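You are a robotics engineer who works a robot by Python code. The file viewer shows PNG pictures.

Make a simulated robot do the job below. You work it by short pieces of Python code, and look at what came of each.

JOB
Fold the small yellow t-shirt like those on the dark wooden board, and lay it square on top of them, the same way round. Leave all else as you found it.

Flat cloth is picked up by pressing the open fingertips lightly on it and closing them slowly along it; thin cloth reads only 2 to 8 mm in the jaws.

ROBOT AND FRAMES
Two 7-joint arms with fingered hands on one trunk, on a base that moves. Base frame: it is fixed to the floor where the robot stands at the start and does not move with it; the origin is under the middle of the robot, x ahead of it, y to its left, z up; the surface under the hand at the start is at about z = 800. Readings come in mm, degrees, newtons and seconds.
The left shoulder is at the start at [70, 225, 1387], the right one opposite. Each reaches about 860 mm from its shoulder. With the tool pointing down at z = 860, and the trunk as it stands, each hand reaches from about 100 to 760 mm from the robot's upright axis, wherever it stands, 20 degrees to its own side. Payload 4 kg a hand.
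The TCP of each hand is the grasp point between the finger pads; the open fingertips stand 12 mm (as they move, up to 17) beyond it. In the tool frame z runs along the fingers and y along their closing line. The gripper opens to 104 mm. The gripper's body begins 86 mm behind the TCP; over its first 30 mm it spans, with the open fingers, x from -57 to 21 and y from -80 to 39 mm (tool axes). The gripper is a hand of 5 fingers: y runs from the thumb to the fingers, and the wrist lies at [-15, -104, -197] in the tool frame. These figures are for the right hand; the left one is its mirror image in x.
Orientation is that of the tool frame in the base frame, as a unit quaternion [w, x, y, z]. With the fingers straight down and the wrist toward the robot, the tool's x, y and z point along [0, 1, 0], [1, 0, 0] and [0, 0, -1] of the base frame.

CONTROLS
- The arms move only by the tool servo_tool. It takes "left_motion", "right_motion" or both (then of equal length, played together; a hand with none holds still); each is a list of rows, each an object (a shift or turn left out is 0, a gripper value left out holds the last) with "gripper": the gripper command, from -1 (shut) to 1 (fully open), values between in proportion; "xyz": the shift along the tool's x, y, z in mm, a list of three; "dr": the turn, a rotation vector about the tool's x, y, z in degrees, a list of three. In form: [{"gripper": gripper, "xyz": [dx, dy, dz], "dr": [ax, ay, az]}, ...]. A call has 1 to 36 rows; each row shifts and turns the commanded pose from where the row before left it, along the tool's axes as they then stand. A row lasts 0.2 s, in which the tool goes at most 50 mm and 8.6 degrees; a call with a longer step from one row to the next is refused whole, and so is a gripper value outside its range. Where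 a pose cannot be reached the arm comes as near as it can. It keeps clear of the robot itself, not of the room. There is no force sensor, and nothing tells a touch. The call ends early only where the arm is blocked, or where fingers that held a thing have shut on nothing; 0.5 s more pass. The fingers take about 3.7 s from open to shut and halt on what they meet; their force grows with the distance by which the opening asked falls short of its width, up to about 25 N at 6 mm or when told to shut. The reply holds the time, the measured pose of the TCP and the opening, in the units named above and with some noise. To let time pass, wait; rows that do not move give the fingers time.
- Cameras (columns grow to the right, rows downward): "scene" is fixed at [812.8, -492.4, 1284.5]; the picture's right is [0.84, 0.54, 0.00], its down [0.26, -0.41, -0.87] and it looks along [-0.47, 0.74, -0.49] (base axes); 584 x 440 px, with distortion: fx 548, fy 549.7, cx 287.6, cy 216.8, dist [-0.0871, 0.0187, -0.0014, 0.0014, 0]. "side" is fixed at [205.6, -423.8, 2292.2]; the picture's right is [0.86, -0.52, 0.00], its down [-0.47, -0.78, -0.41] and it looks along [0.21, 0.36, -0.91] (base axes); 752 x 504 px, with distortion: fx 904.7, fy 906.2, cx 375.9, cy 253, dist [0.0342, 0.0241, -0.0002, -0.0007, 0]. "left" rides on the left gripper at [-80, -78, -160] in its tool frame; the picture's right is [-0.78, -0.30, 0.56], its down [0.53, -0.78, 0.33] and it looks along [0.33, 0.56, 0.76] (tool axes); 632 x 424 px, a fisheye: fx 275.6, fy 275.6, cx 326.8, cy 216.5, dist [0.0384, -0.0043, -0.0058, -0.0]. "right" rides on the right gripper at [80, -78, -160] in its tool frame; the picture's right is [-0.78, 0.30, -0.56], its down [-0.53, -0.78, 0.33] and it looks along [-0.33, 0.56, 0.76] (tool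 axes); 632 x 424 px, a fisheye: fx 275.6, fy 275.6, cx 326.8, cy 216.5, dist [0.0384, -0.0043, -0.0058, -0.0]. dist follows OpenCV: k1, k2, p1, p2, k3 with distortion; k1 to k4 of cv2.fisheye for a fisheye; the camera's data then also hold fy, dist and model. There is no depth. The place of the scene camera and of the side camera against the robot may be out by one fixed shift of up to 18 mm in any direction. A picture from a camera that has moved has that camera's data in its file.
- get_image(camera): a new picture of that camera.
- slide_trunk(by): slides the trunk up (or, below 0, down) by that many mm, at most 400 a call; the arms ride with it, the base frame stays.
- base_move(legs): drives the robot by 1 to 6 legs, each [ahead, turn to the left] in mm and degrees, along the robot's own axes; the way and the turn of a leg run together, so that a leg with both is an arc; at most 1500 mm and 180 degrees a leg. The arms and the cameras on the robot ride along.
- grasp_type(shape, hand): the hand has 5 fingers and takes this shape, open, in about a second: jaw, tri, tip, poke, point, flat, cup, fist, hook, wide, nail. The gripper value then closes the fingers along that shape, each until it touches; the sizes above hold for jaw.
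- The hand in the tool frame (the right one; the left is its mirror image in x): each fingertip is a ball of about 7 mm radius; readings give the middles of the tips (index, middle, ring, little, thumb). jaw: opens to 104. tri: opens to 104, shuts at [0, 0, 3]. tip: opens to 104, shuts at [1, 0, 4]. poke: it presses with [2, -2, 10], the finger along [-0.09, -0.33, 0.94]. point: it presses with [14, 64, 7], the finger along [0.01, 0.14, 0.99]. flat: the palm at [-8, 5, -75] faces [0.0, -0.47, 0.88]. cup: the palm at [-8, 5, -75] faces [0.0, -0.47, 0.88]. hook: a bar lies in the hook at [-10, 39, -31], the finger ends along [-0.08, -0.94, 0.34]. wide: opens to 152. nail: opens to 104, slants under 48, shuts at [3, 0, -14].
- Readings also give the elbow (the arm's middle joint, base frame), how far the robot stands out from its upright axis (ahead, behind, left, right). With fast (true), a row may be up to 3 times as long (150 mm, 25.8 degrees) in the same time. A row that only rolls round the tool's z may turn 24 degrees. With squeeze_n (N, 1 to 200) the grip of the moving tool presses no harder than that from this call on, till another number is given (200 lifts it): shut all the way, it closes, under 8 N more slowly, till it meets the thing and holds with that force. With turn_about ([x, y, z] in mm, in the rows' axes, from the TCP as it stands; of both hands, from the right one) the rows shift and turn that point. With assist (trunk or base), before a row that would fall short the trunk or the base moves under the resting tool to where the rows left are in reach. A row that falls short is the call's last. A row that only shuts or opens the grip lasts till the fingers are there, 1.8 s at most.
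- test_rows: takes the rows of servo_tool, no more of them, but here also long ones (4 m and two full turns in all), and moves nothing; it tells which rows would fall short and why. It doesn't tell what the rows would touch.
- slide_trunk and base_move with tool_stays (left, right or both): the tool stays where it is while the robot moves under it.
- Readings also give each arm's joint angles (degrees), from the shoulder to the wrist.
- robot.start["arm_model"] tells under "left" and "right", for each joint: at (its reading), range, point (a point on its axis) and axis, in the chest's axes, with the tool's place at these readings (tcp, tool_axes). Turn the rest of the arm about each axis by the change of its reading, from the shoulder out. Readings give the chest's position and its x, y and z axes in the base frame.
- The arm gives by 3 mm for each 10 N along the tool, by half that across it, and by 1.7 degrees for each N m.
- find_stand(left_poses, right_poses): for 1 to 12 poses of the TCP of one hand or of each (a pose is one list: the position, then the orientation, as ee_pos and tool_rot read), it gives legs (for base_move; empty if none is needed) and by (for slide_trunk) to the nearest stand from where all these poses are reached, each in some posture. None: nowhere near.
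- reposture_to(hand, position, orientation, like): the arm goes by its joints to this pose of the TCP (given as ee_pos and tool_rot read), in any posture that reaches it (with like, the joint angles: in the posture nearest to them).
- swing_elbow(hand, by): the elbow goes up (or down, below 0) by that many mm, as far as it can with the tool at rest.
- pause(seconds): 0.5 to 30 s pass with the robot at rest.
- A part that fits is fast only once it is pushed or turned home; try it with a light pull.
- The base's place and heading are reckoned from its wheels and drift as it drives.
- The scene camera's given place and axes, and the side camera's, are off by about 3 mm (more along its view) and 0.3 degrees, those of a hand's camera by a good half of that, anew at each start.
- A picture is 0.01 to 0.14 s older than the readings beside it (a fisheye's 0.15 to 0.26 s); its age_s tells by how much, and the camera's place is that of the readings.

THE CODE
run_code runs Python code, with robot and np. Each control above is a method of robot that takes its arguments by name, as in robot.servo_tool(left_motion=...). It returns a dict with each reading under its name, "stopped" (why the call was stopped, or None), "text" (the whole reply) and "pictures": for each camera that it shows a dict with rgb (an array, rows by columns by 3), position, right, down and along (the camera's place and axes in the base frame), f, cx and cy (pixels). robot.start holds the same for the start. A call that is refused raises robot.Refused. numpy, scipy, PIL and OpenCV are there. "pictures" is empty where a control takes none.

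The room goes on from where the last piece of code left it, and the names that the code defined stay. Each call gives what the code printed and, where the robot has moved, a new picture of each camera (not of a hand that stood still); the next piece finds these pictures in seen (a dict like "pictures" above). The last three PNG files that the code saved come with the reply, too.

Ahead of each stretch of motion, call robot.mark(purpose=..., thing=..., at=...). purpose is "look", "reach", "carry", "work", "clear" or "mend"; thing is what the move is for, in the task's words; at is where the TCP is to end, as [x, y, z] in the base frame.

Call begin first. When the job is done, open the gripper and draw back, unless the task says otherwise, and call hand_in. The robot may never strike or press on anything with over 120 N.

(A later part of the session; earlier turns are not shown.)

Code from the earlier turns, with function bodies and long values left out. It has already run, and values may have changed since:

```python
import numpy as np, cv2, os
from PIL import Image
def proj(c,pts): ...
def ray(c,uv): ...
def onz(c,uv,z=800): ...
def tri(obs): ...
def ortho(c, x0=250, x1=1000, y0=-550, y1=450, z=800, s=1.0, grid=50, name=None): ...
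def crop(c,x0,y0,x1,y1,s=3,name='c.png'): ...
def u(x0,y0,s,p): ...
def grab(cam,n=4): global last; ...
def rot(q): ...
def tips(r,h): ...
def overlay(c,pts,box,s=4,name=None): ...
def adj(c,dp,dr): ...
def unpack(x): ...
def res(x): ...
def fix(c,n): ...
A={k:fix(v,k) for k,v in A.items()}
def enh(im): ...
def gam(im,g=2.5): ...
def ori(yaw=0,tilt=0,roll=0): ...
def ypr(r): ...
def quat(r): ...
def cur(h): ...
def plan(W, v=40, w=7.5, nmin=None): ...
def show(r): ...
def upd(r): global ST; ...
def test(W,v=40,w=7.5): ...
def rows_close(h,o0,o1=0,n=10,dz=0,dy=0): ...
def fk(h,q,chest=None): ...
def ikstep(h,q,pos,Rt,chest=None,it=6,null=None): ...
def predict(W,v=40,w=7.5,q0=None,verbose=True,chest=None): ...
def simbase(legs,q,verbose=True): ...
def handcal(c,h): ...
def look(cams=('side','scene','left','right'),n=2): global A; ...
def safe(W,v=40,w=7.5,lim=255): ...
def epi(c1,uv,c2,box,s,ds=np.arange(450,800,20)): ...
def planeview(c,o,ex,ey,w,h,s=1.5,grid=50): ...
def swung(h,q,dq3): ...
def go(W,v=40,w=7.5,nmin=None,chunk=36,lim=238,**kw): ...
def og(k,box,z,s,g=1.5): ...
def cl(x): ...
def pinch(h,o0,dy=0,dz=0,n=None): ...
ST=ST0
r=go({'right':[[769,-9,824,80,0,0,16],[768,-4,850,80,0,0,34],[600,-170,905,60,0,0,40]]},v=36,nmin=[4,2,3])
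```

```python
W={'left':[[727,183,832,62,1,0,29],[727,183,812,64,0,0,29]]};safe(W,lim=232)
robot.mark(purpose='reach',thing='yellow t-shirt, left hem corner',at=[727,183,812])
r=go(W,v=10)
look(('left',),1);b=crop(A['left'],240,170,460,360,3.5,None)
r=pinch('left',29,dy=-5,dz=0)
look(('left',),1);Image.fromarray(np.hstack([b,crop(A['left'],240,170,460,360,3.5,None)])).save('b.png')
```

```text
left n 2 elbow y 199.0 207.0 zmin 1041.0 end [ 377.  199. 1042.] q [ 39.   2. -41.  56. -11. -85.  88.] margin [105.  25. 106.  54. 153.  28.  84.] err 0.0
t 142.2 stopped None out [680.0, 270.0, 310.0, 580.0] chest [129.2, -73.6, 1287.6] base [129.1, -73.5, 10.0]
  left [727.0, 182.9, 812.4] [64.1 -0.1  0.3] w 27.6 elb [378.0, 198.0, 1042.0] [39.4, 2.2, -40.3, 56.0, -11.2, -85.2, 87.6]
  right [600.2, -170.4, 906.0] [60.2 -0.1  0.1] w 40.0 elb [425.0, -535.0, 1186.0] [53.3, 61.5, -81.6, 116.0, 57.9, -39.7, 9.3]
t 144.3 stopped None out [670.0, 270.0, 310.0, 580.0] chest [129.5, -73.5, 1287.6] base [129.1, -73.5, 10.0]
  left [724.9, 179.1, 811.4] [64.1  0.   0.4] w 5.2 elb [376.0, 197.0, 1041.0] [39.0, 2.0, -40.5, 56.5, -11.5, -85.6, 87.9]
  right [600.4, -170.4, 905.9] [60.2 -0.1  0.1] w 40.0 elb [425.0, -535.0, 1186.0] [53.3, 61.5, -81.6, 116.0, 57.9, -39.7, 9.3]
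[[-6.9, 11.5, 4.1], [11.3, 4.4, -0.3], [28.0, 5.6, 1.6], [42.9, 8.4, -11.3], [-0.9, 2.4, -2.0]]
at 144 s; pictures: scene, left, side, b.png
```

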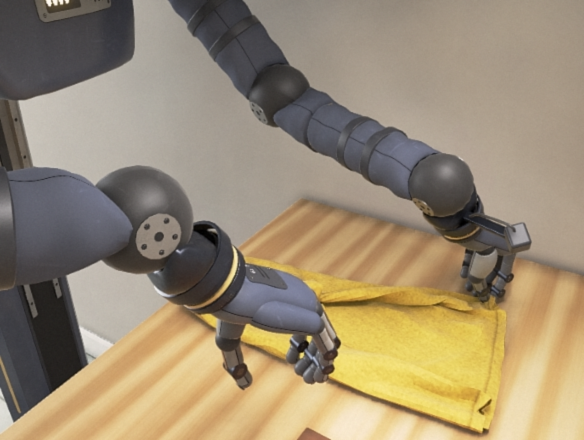

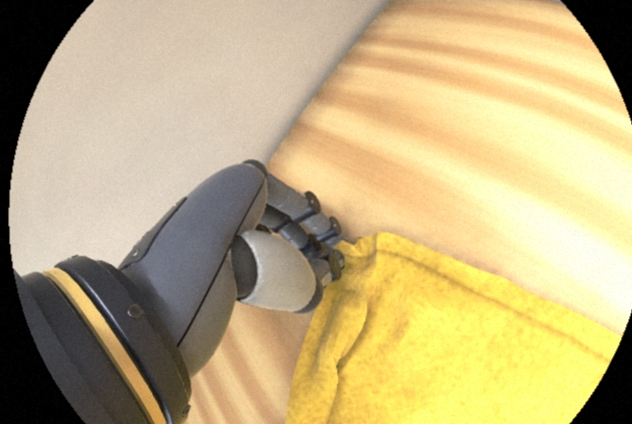

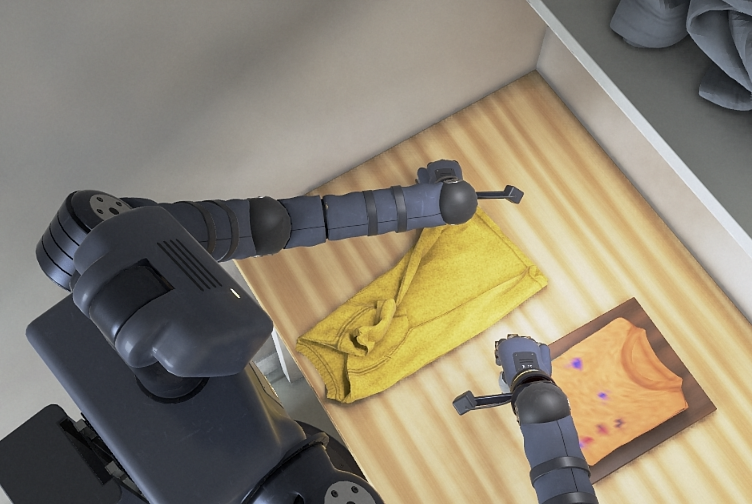

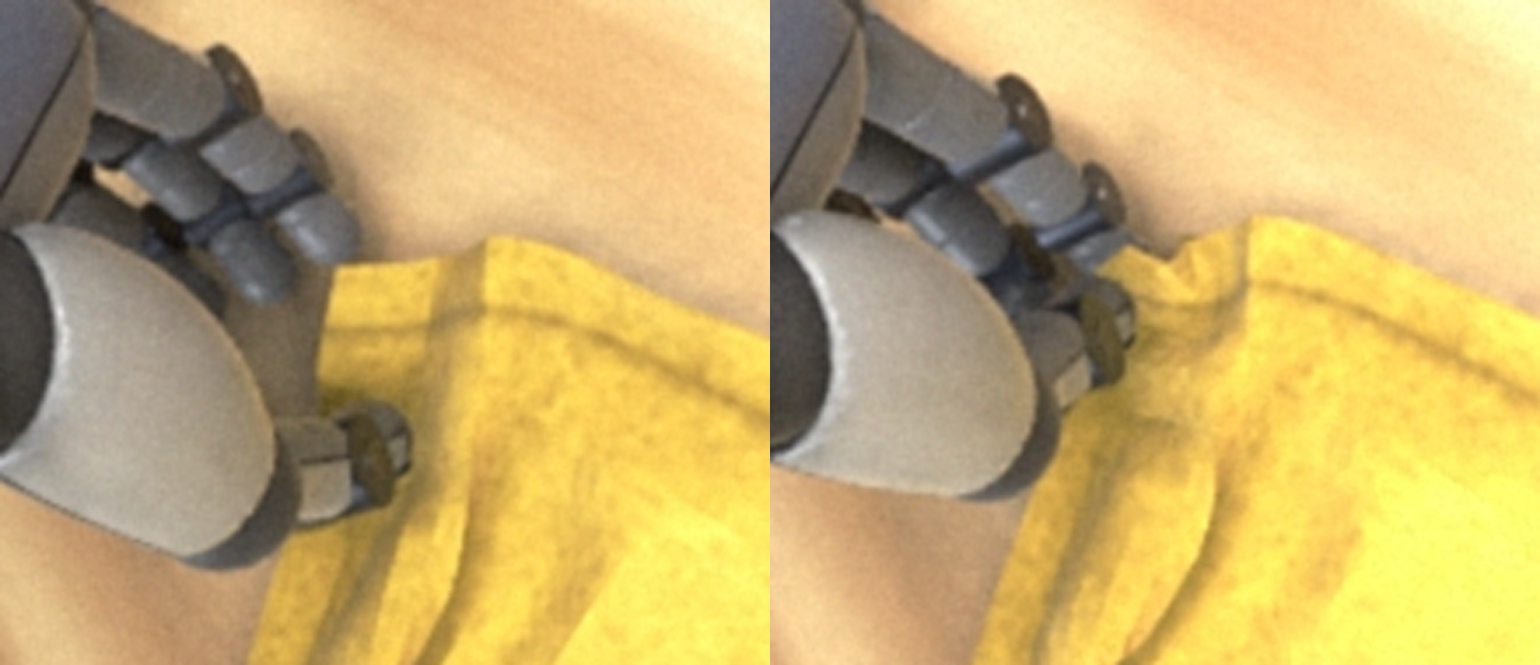

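```python
W={'left':[[735,170,845,63,1,0,0],[748,130,868,61,3,0,0],[756,90,856,59,6,0,0],[759,68,828,58,8,0,0]]};safe(W,lim=230)
robot.mark(purpose='work',thing='yellow t-shirt, fold the left hem corner in',at=[759,68,828])
r=go(W,v=14,chunk=7,lim=228)
look(n=2)
ortho(A['side'],330,900,-250,300,z=808,s=1.6,name='c.png')
Image.fromarray(np.hstack([og('left',(560,860,-80,200),808,2.5,1.6),og('scene',(560,860,-80,200),808,2.5,1.)])).save('a.png')
```

```text
left n 5 elbow y 109.0 197.0 zmin 1047.0 end [ 410.  109. 1079.] q [ 46. -14. -49.  37. -19. -82.  96.] margin [107.   9.  98.  35. 145.  24.  76.] err 0.0
t 146.3 stopped None out [680.0, 270.0, 310.0, 580.0] chest [129.5, -73.2, 1286.7] base [129.1, -73.5, 10.0]
  left [747.1, 132.9, 867.4] [61.1  2.9  0. ] w 0.0 elb [400.0, 178.0, 1061.0] [44.2, -1.8, -44.9, 58.0, -11.4, -91.7, 87.4]
  right [600.3, -170.1, 906.0] [60.2 -0.1  0.1] w 40.0 elb [425.0, -535.0, 1185.0] [53.4, 61.6, -81.6, 116.1, 58.0, -39.8, 9.3]
t 148.2 stopped None out [680.0, 270.0, 310.0, 580.0] chest [129.6, -73.3, 1286.5] base [129.1, -73.5, 10.0]
  left [759.3, 67.9, 828.3] [58.   8.  -0.2] w 0.0 elb [430.0, 131.0, 1098.0] [53.0, -9.9, -70.8, 37.9, 2.7, -83.2, 103.6]
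  right [600.4, -170.2, 905.9] [60.2 -0.1  0.1] w 40.0 elb [425.0, -535.0, 1185.0] [53.4, 61.6, -81.6, 116.1, 58.0, -39.8, 9.3]
at 148 s; pictures: scene, left, side, c.png, a.png
```

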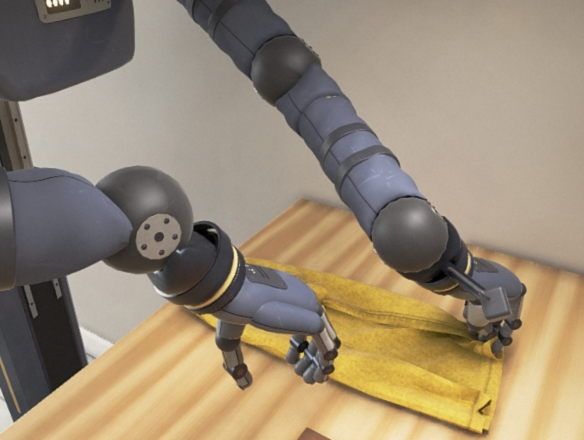

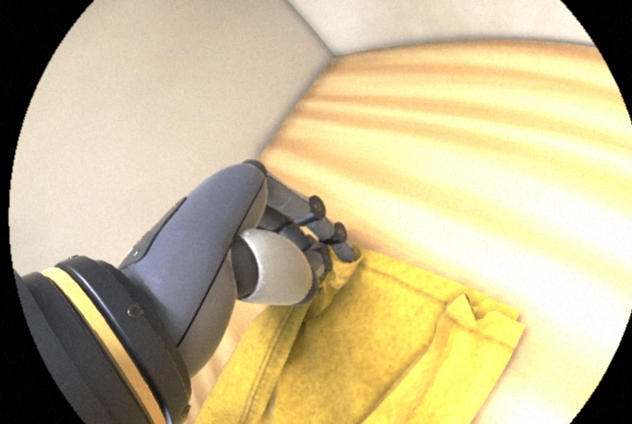

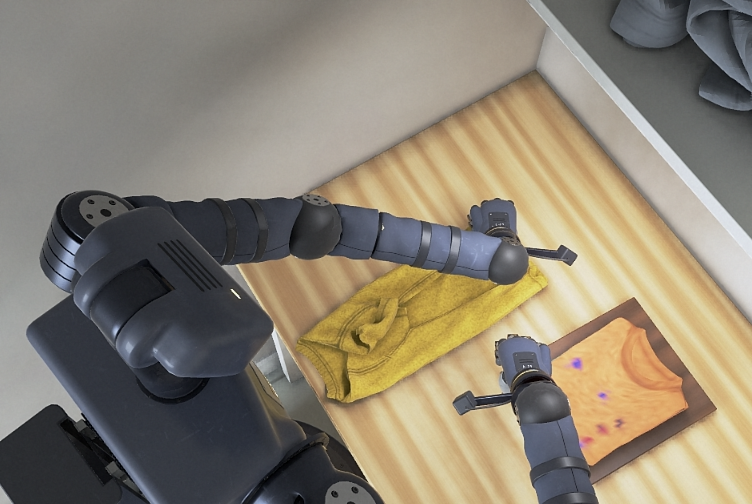

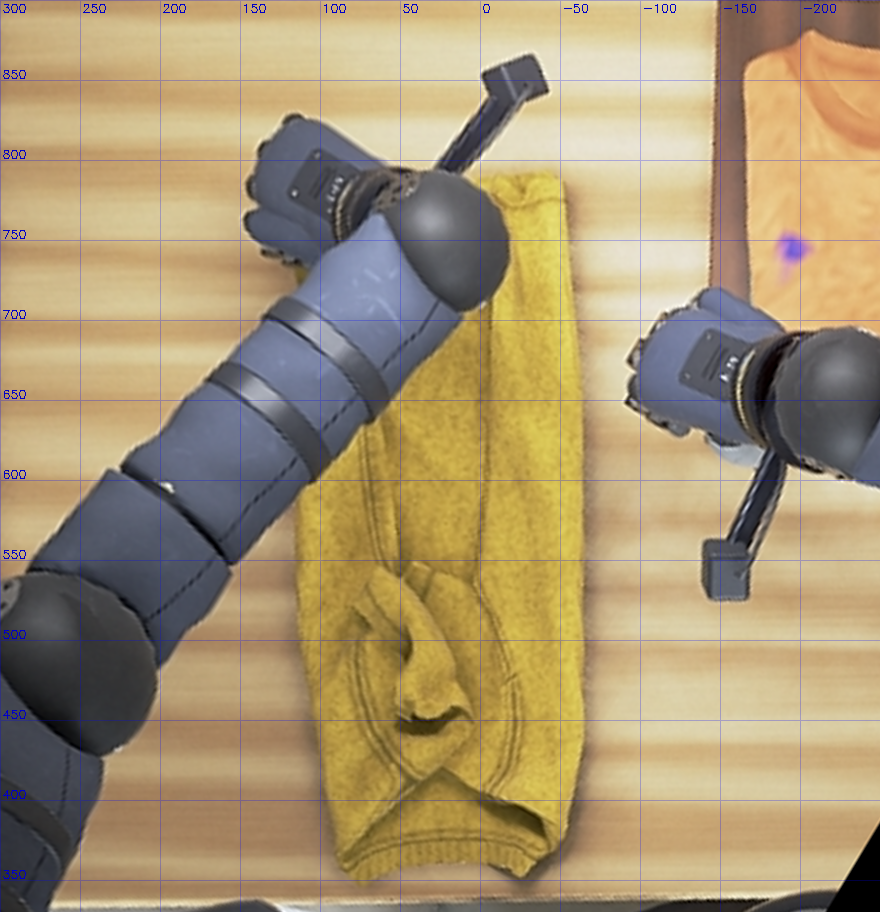

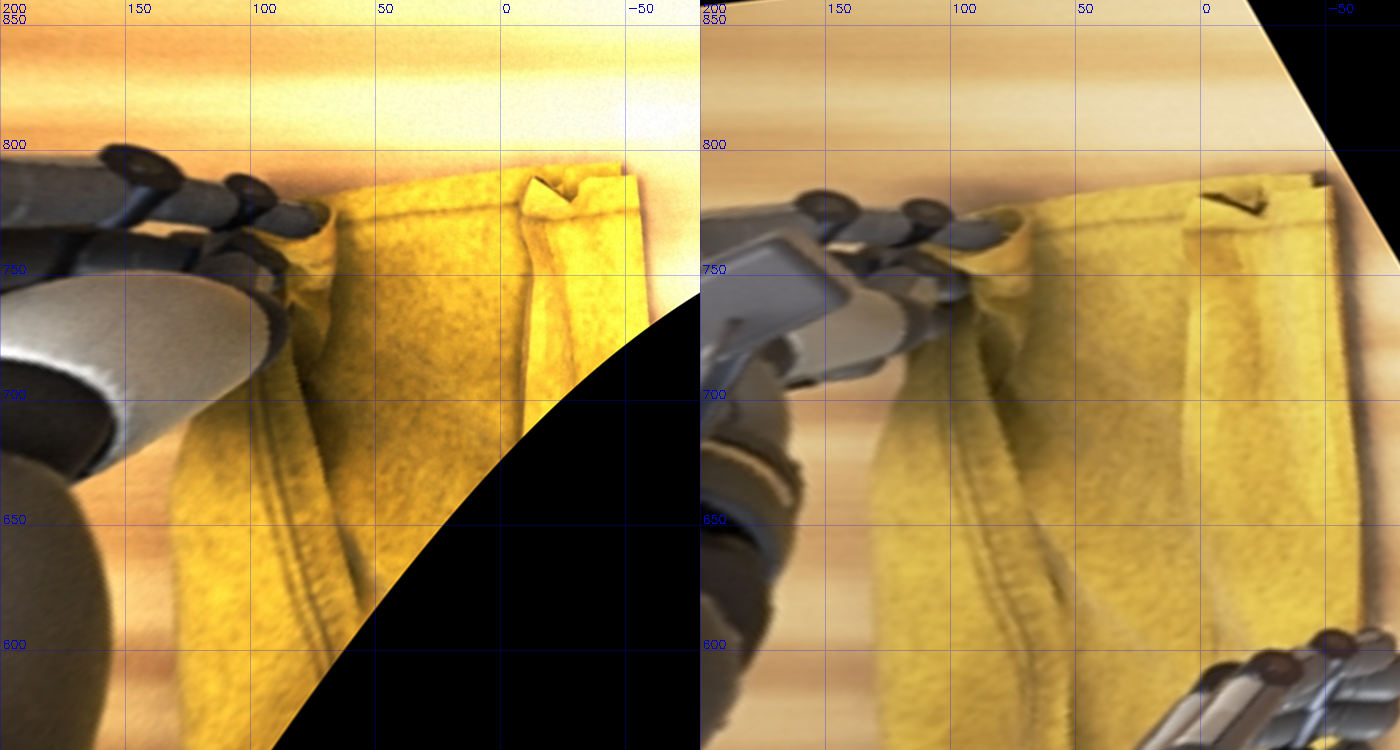

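```python
W={'left':[[756,60,828,58,8,0,18],[752,56,852,57,8,0,32],[740,100,915,35,6,0,40]]};safe(W,lim=215)
robot.mark(purpose='clear',thing='yellow t-shirt, left hem corner',at=[740,100,915])
r=go(W,v=22,nmin=[4,3,3],chunk=7,lim=215)
look(n=2)
ortho(A['side'],330,900,-250,300,z=808,s=1.6,name='c.png')
Image.fromarray(np.hstack([og('left',(560,860,-80,200),808,2.5,1.6),og('scene',(560,860,-80,200),808,2.5,1.)])).save('a.png')
```

```text
left n 7 elbow y 127.0 263.0 zmin 1094.0 end [ 412.  263. 1100.] q [ 54.  13. -70.  79.  11. -87.  84.] margin [116.  12.  76.  35. 153.  23.  68.] err 0.0
Traceback (most recent call last):
  File "code69", line 2, in <module>
    W={'left':[[756,60,828,58,8,0,18],[752,56,852,57,8,0,32],[740,100,915,35,6,0,40]]};safe(W,lim=215)
                                                                                       ~~~~^^^^^^^^^^^
  File "code25", line 4, in safe
    if 'left' in o: assert o['left']['E'][:,1].max()<lim,'elbow near wall'
                           ^^^^^^^^^^^^^^^^^^^^^^^^^^^^^
AssertionError: elbow near wall
at 148 s; pictures: none, as the robot has not moved
```

```python
W={'left':[[756,60,828,58,8,0,18],[752,56,852,57,8,0,32],[748,70,905,52,8,0,40]]};safe(W,lim=215)
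robot.mark(purpose='clear',thing='yellow t-shirt, left hem corner',at=[748,70,905])
r=go(W,v=22,nmin=[4,3,3],chunk=7,lim=215)
look(n=3)
ortho(A['side'],330,900,-250,300,z=808,s=1.6,name='c.png')
Image.fromarray(np.hstack([og('left',(560,860,-80,200),808,2.5,1.6),og('scene',(560,860,-80,200),808,2.5,1.)])).save('a.png')
```

```text
left n 4 elbow y 126.0 191.0 zmin 1097.0 end [ 432.  191. 1101.] q [ 55.   0. -70.  63.   5. -96.  96.] margin [115.  12.  76.  35. 159.  19.  68.] err 0.0
t 149.7 stopped None out [680.0, 270.0, 310.0, 580.0] chest [129.7, -73.4, 1287.1] base [129.1, -73.5, 10.0]
  left [754.6, 58.0, 831.8] [58.   8.  -0.2] w 25.8 elb [438.0, 134.0, 1110.0] [56.2, -9.4, -80.5, 39.2, 12.2, -84.4, 107.8]
  right [600.4, -170.2, 905.9] [60.2 -0.1  0.1] w 40.0 elb [425.0, -535.0, 1185.0] [53.4, 61.5, -81.6, 116.0, 58.0, -39.8, 9.3]
t 151.2 stopped None out [680.0, 270.0, 310.0, 580.0] chest [129.5, -73.3, 1286.9] base [129.1, -73.5, 10.0]
  left [747.7, 70.3, 904.8] [52.   7.8 -0.2] w 39.3 elb [451.0, 206.0, 1137.0] [62.7, 2.5, -84.0, 63.6, 20.0, -93.7, 105.3]
  right [600.3, -170.1, 906.0] [60.2 -0.1  0.1] w 40.0 elb [425.0, -535.0, 1185.0] [53.4, 61.5, -81.6, 116.0, 58.0, -39.8, 9.3]
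at 151 s; pictures: scene, left, side, c.png, a.png
```

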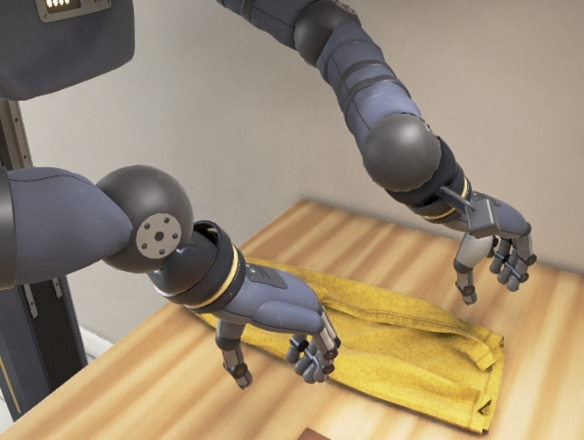

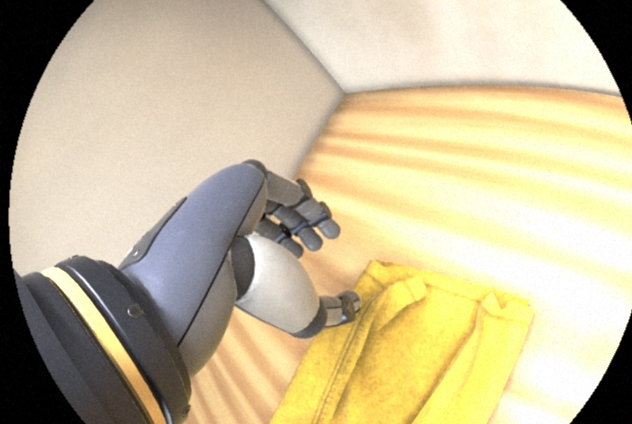

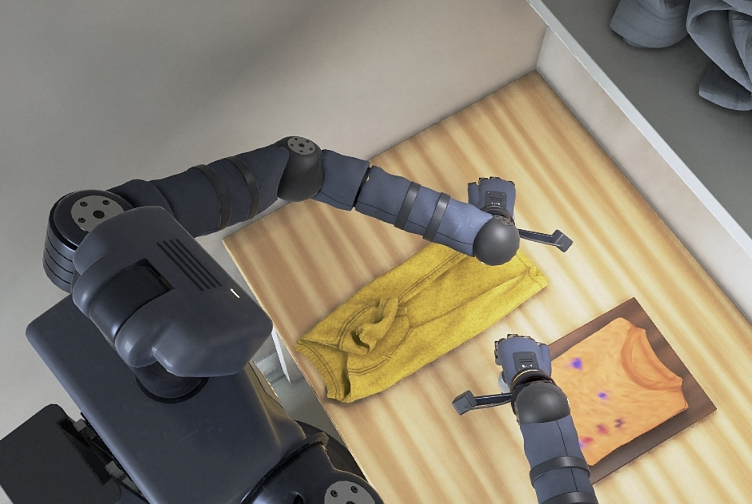

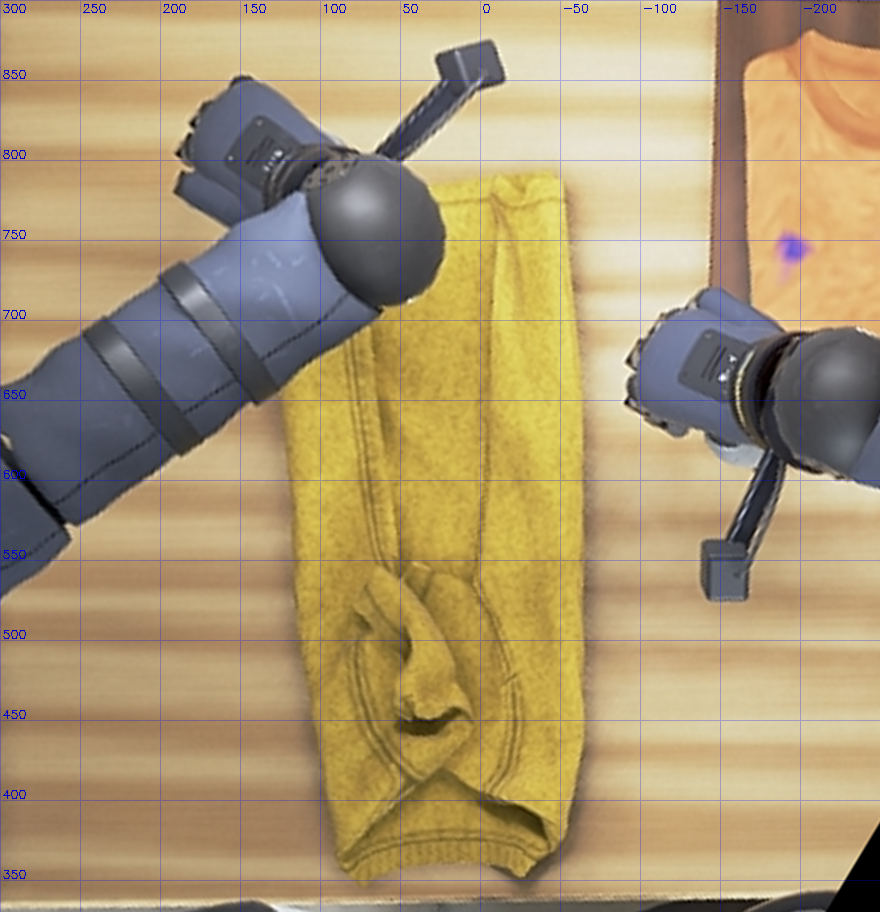

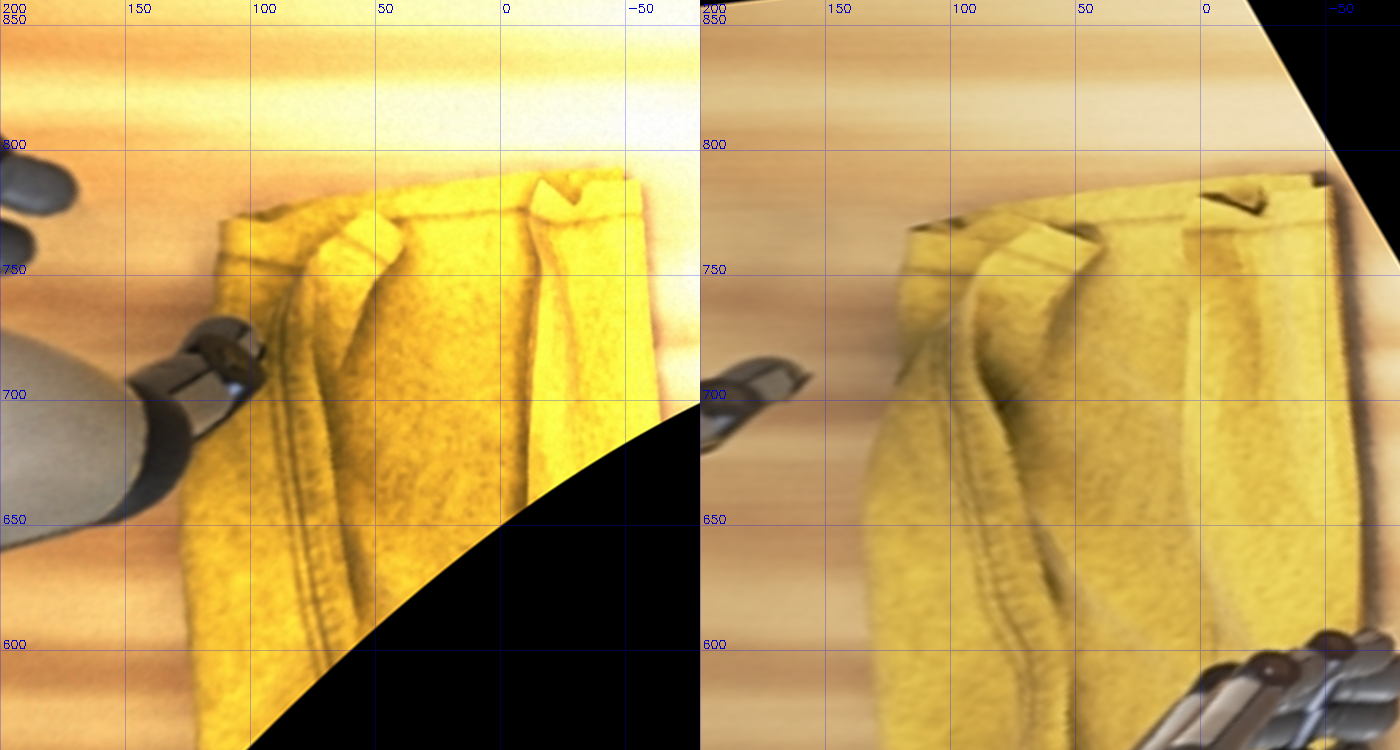

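```python
look(('side','right'),6)
box=(380,570,-50,120)
Image.fromarray(np.vstack([np.hstack([og('side',box,z,3.3,1.2),og('right',box,z,3.3,1.5)]) for z in (820,838)])).save('a.png')
Image.fromarray(gam(crop(A['right'],60,40,240,160,8,None),1.5)).save('b.png')
```

```text
at 151 s; pictures: a.png, b.png
```

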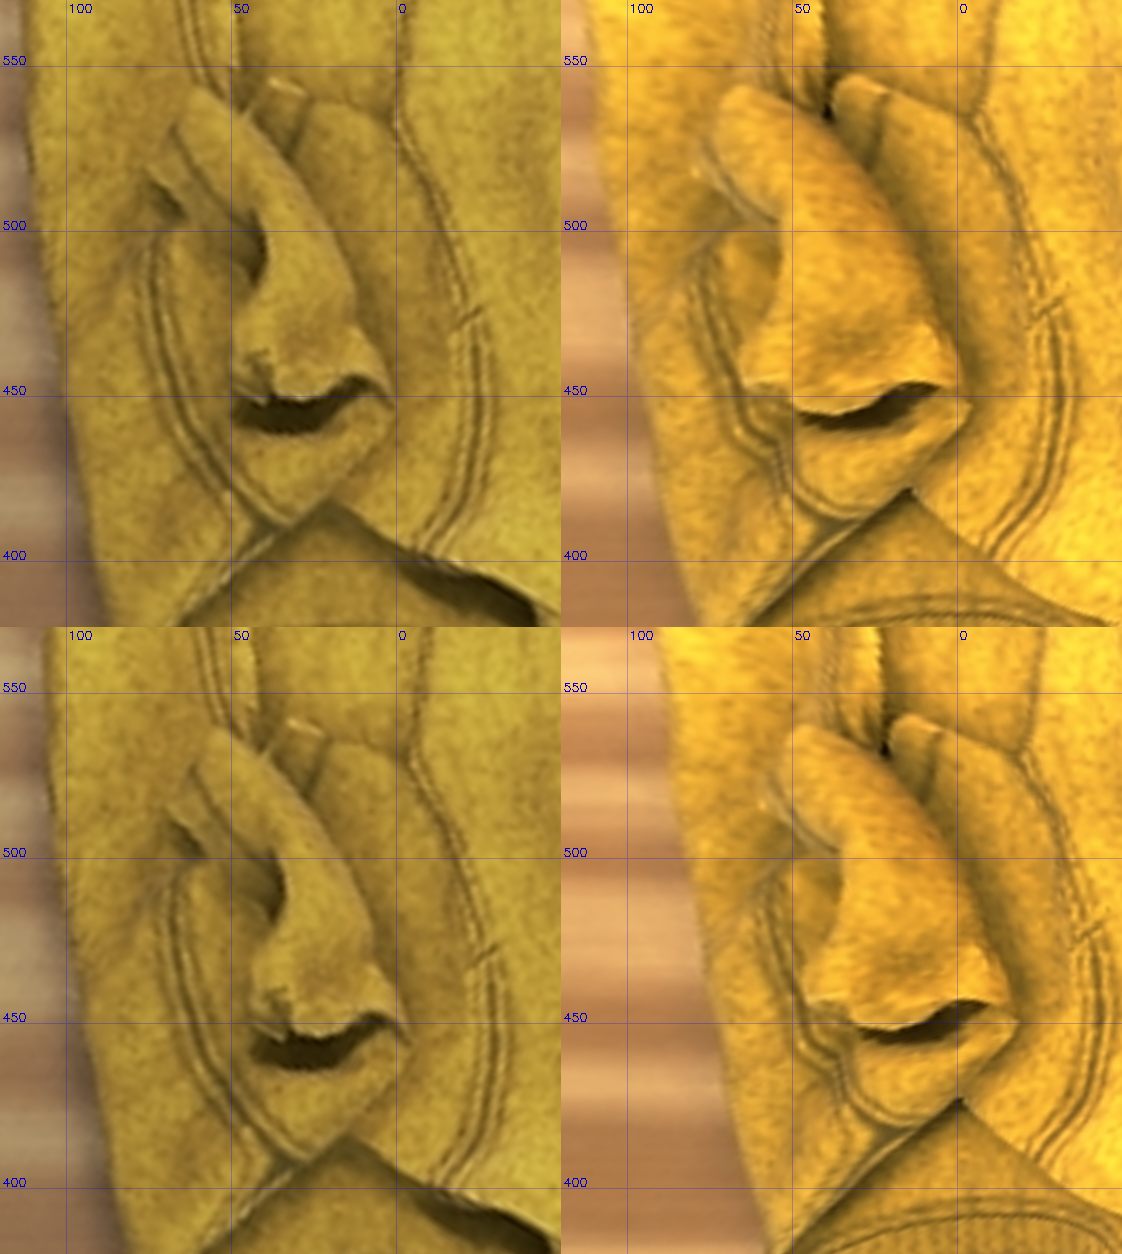

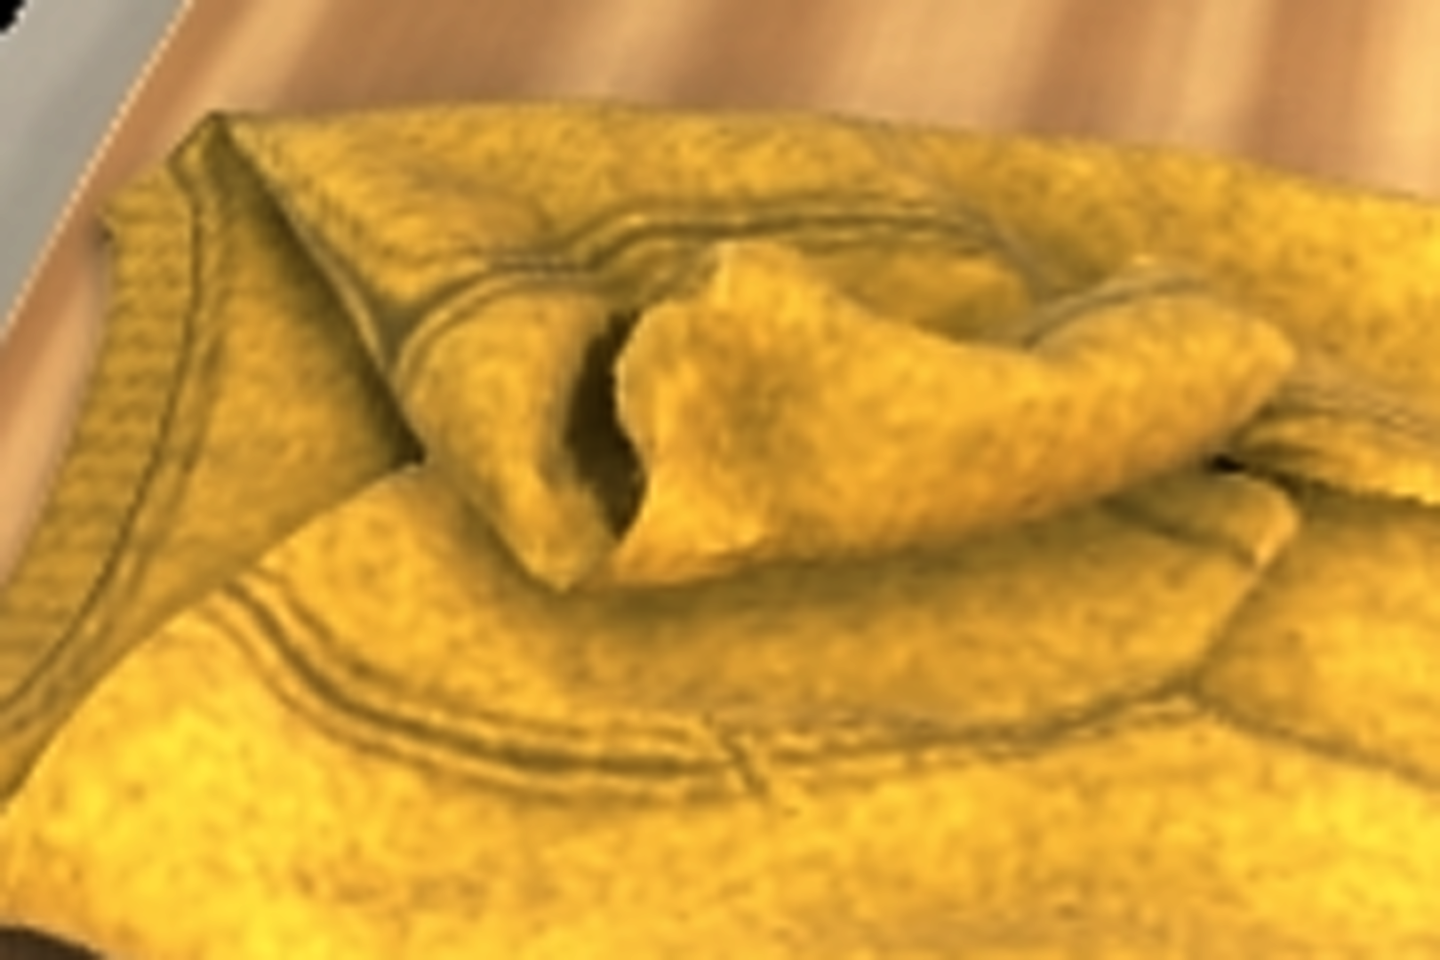

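```python
for d in (0,30,45,60):
    q=swung('left',ST['left_joint angles'],d);print(d,q.round(),fk('left',q)[2][3].round())
    o=predict({'left':[[755,88,890,-22,0,0,36],[765,88,815,-22,0,0,36]]},q0={'left':q});print(o['left']['E'][:,1].round(),o['left']['Q'][:,1].round())
WS={'right':[[490,0,900,88,-12,0,50],[468,33,870,88,-15,0,50],[468,33,836,88,-15,0,50],[478,-55,840,88,-15,0,50]]}
predict(WS);test(WS)
for Lp,Rp in (([765,88,815,-22,0,0,36],[772,-30,815,45,0,0,36]),([390,80,830,-22,0,0,0],[395,-38,830,45,0,0,0]),([430,80,830,-22,0,0,0],[435,-38,830,45,0,0,0])):
    print(robot.find_stand(left_poses=[list(Lp[:3])+quat(ori(*Lp[3:6]))],right_poses=[list(Rp[:3])+quat(ori(*Rp[3:6]))])['text'])
```

```text
0 [ 63.   2. -84.  64.  20. -94. 105.] [ 451.  206. 1137.]
left n 19 elbow y 230.0 324.0 zmin 1138.0 end [ 429.  283. 1140.] q [ 63.  16. -94.  56.  60. -31.  22.] margin [101.  30.  53.  54. 104.  26.  72.] err 0.0
[230. 250. 268. 282. 294. 304. 311. 316. 320. 322. 324. 324. 324. 323.
 322. 321. 314. 301. 283.] [ 7. 10. 13. 16. 18. 20. 22. 23. 23. 24. 24. 24. 24. 24. 23. 23. 22. 20.
 16.]
30 [ 46.  -4. -54.  64. -11. -95.  86.] [ 407.  164. 1068.]
left n 19 elbow y 185.0 291.0 zmin 1057.0 end [ 393.  258. 1074.] q [ 47.  13. -59.  56.  43. -44.   5.] margin [110.  23.  88.  54. 121.  24.  92.] err 0.0
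[185. 204. 222. 236. 249. 260. 269. 276. 282. 286. 288. 290. 291. 291.
 290. 289. 284. 273. 258.] [-0.  3.  6.  9. 11. 13. 15. 16. 17. 18. 18. 18. 18. 18. 18. 18. 17. 15.
 13.]
45 [ 39. -11. -38.  64. -28. -92.  77.] [ 384.  125. 1047.]
left n 19 elbow y 143.0 251.0 zmin 1027.0 end [ 378.  227. 1048.] q [ 41.   7. -41.  56.  33. -50.  -5.] margin [101.  16. 106.  54. 131.  27. 103.] err 0.0
[143. 159. 174. 188. 201. 212. 222. 230. 237. 242. 246. 249. 250. 251.
 251. 250. 247. 238. 227.] [-7. -4. -2.  1.  3.  5.  7.  8.  9. 10. 11. 11. 11. 11. 11. 11. 11.  9.
  7.]
60 [ 34. -19. -24.  64. -43. -86.  69.] [ 366.   82. 1041.]
left n 19 elbow y 94.0 201.0 zmin 1012.0 end [ 368.  189. 1032.] q [ 36.   0. -24.  56.  23. -54. -15.] margin [ 95.   7. 123.  54. 126.  33. 112.] err 0.0
[ 94. 106. 119. 131. 143. 154. 165. 174. 181. 188. 193. 196. 199. 201.
 201. 201. 199. 195. 189.] [-16. -14. -11.  -9.  -7.  -5.  -3.  -2.  -1.   0.   1.   2.   2.   2.
   2.   2.   2.   1.   0.]
right n 12 elbow y -516.0 -323.0 zmin 1102.0 end [ 495. -409. 1123.] q [ 55.  34. -95. 113.  51. -58.   7.] margin [110.  42.  52.  27. 103.  50. 159.] err 0.0
12 every row is in reach
right fingertips at the last pose, as now bent (base frame): [[473.0, -30.0, 829.0], [490.0, -30.0, 829.0], [507.0, -30.0, 833.0], [521.0, -25.0, 844.0], [477.0, -83.0, 844.0]]
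legs: [[75.0, 0.0]]
by: -100.0
legs: []
by: 0.0
legs: []
by: 0.0
at 151 s; pictures: scene, side
```

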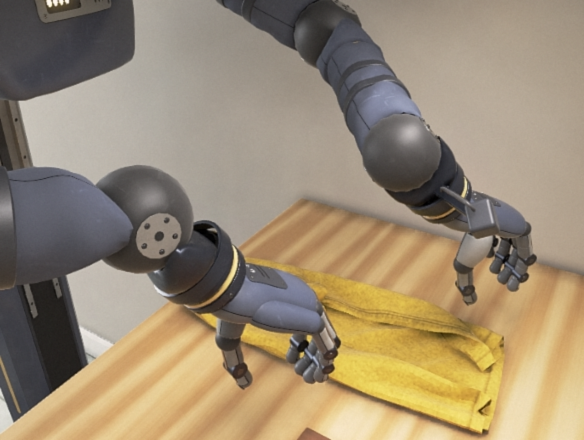

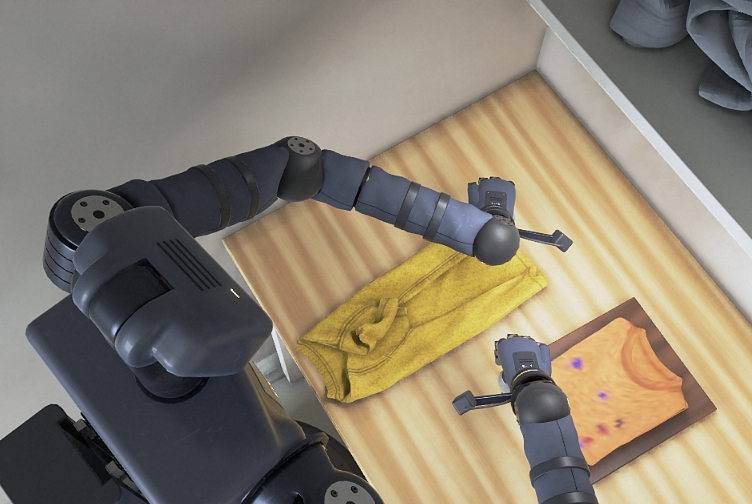

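```python
robot.mark(purpose='reach',thing='yellow t-shirt, hem',at=[760,92,890])
r=upd(robot.swing_elbow(hand='left',by=-95))
WL=[[755,85,898,25,4,-4,36],[762,92,885,-6,0,-9,36]]
o=predict({'left':WL});print(o['left']['E'][:,1].round(),o['left']['Q'][:,1].round())
```

```text
t 152.7 stopped None out [680.0, 270.0, 310.0, 580.0] chest [129.5, -74.0, 1287.6] base [129.1, -73.5, 10.0]
  left [747.6, 69.1, 905.3] [51.9  7.5 -0.1] w 39.3 elb [386.0, 127.0, 1049.0] [39.5, -10.4, -38.8, 63.5, -26.9, -91.9, 77.1]
  right [600.4, -170.7, 906.2] [60.2 -0.1  0.1] w 40.0 elb [425.0, -535.0, 1186.0] [53.4, 61.5, -81.6, 116.0, 58.0, -39.7, 9.3]
left n 8 elbow y 145.0 243.0 zmin 1027.0 end [ 369.  243. 1046.] q [ 40.  10. -36.  71.  28. -61.  17.] margin [101.  16. 108.  67. 136.  27. 101.] err 0.0
[145. 163. 180. 196. 211. 224. 235. 243.] [-7. -4. -0.  2.  5.  7.  9. 10.]
at 153 s; pictures: scene, side
```

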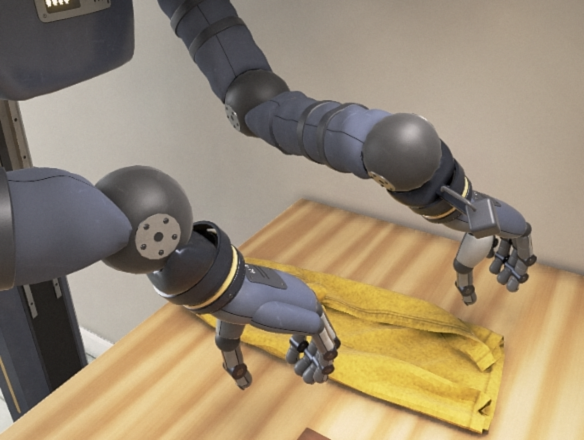

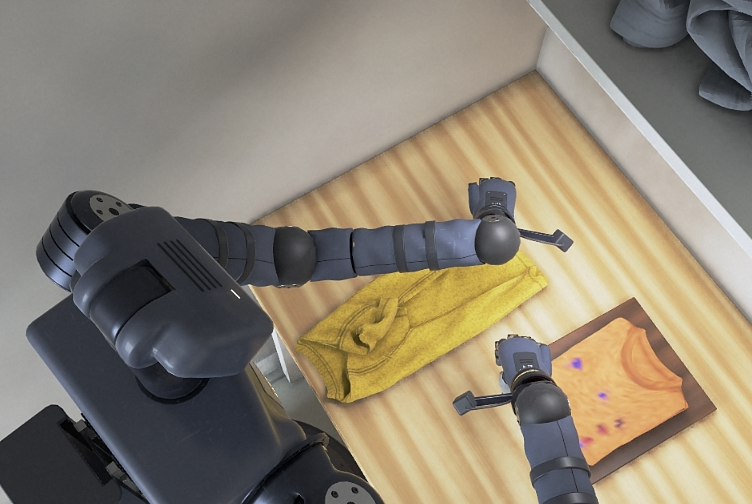

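```python
r=go({'left':[[757,88,892,22,4,-4,36]]},chunk=3,lim=205)
def lowest(h='left',ymin=165):
    q=np.array(ST[h+'_joint angles']);z0=fk(h,q)[2][3][2];best=0
    for d in range(2,60,2):
        qq=swung(h,q,d);e=fk(h,qq)[2][3]
        if e[1]<ymin: break
        best=(d,e.round(),round(e[2]-z0,1),qq.round())
    return best
print(lowest(ymin=140),lowest(ymin=165))
o=predict({'left':[[762,92,885,-6,0,-9,36],[765,92,815,-6,0,-9,36]]});print(o['left']['E'][:,1].round())
```

```text
t 153.7 stopped None out [690.0, 270.0, 310.0, 580.0] chest [129.5, -73.2, 1286.1] base [129.1, -73.5, 10.0]
  left [753.1, 81.6, 897.0] [34.2  5.9 -2.1] w 37.8 elb [377.0, 192.0, 1039.0] [39.1, 1.4, -45.3, 73.7, -10.6, -82.2, 67.2]
  right [600.3, -170.1, 905.9] [60.2 -0.1  0.1] w 40.0 elb [425.0, -535.0, 1185.0] [53.5, 61.6, -81.6, 116.1, 58.1, -39.9, 9.3]
t 154.7 stopped None out [700.0, 270.0, 320.0, 580.0] chest [129.8, -74.0, 1286.2] base [129.1, -73.5, 10.0]
  left [757.1, 88.3, 892.3] [21.9  4.4 -3.7] w 36.3 elb [368.0, 221.0, 1037.0] [38.3, 6.5, -44.1, 76.7, -1.0, -73.5, 55.9]
  right [600.6, -170.7, 905.7] [60.2 -0.1  0.1] w 40.0 elb [425.0, -535.0, 1185.0] [53.5, 61.6, -81.6, 116.1, 58.1, -39.9, 9.3]
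(20, array([ 343.,  147., 1011.]), np.float64(-25.3), array([ 30.,  -6., -23.,  77., -16., -71.,  39.])) (14, array([ 349.,  170., 1016.]), np.float64(-21.1), array([ 32.,  -2., -29.,  77., -11., -72.,  44.]))
left n 9 elbow y 235.0 263.0 zmin 1039.0 end [ 373.  243. 1047.] q [ 41.  10. -45.  58.  32. -48.  18.] margin [105.  32. 102.  56. 132.  46. 124.] err 0.0
[235. 247. 255. 260. 263. 263. 260. 253. 243.]
at 155 s; pictures: scene, left, side
```

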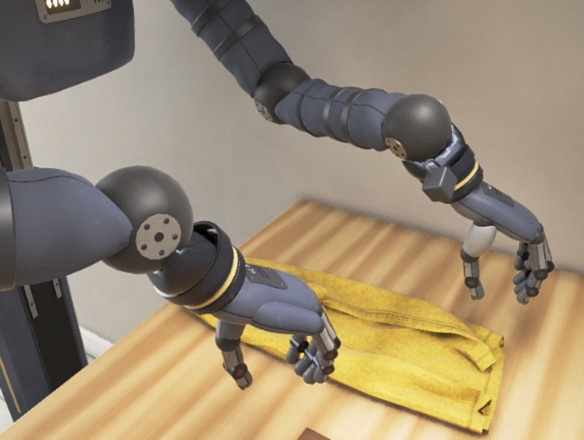

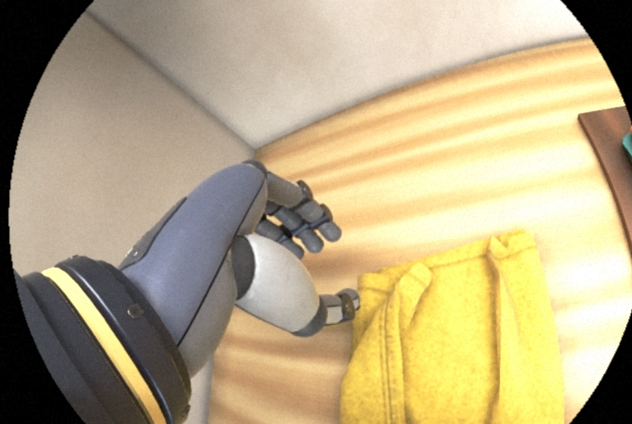

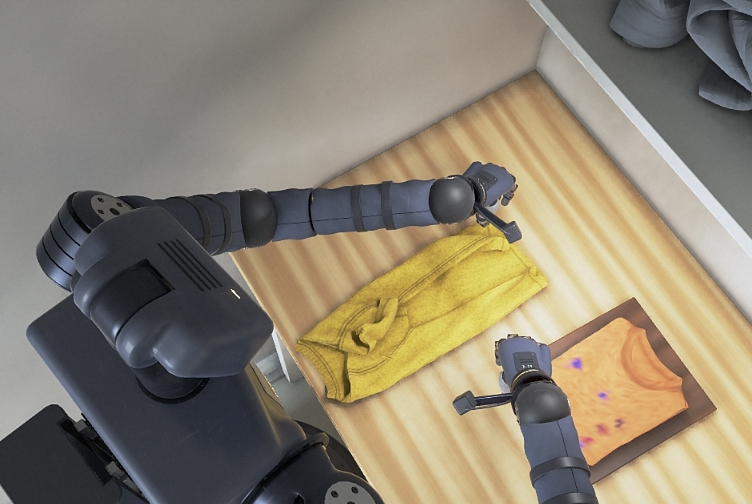

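```python
r=upd(robot.swing_elbow(hand='left',by=-23))
W={'left':[[760,91,888,5,2,-7,36],[762,92,885,-6,0,-9,36]],'right':[[500,-20,905,82,-8,0,48],[468,33,875,88,-15,0,50]]}
o=safe(W,lim=235);print(o['left']['E'][:,1].round())
robot.mark(purpose='reach',thing='yellow t-shirt, rolled left cuff',at=[468,33,836])
r=go(W,v=36,chunk=3,lim=232)
look(n=2)
Image.fromarray(gam(crop(A['right'],160,130,420,380,4,None),1.3)).save('b.png')
```

```text
t 155.6 stopped None out [700.0, 270.0, 310.0, 580.0] chest [129.8, -73.2, 1287.0] base [129.1, -73.5, 10.0]
  left [757.4, 88.5, 891.7] [21.9  4.3 -3.7] w 36.3 elb [352.0, 179.0, 1019.0] [32.8, -0.7, -31.7, 76.4, -9.7, -72.3, 46.0]
  right [600.4, -170.1, 905.8] [60.2 -0.1  0.1] w 40.0 elb [425.0, -535.0, 1185.0] [53.4, 61.5, -81.6, 116.0, 58.0, -39.8, 9.3]
left n 7 elbow y 184.0 228.0 zmin 1019.0 end [ 365.  228. 1037.] q [ 38.   7. -31.  71.  25. -63.  13.] margin [ 99.  23. 115.  67. 139.  44. 128.] err 0.0
right n 7 elbow y -520.0 -325.0 zmin 1115.0 end [ 517. -325. 1115.] q [ 57.  19. -92. 108.  52. -66.  13.] margin [112.  42.  55.  25. 108.  49. 159.] err 0.0
[184. 190. 197. 204. 212. 220. 228.]
t 156.8 stopped None out [710.0, 270.0, 320.0, 520.0] chest [129.6, -73.3, 1286.3] base [129.1, -73.5, 10.0]
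  left [758.9, 90.5, 889.7] [13.5  3.5 -5.3] w 36.3 elb [357.0, 216.0, 1027.0] [35.3, 5.6, -36.4, 77.0, 3.1, -68.2, 41.6]
  right [538.1, -80.0, 906.1] [74.1 -3.4 -0. ] w 44.7 elb [472.0, -475.0, 1155.0] [56.1, 47.6, -85.6, 119.6, 53.6, -50.1, 11.3]
t 157.9 stopped None out [720.0, 270.0, 340.0, 420.0] chest [129.5, -73.5, 1286.3] base [129.1, -73.5, 10.0]
  left [761.2, 92.1, 886.8] [ 0.2  1.4 -8. ] w 36.3 elb [362.0, 237.0, 1036.0] [37.5, 9.1, -35.7, 74.0, 19.7, -62.5, 25.3]
  right [484.2, 4.8, 895.6] [ 85. -11.  -0.] w 48.2 elb [513.0, -371.0, 1126.0] [58.0, 27.4, -89.3, 114.0, 52.5, -63.3, 13.2]
HALT: elbow
at 158 s; pictures: scene, right, left, side, b.png
```

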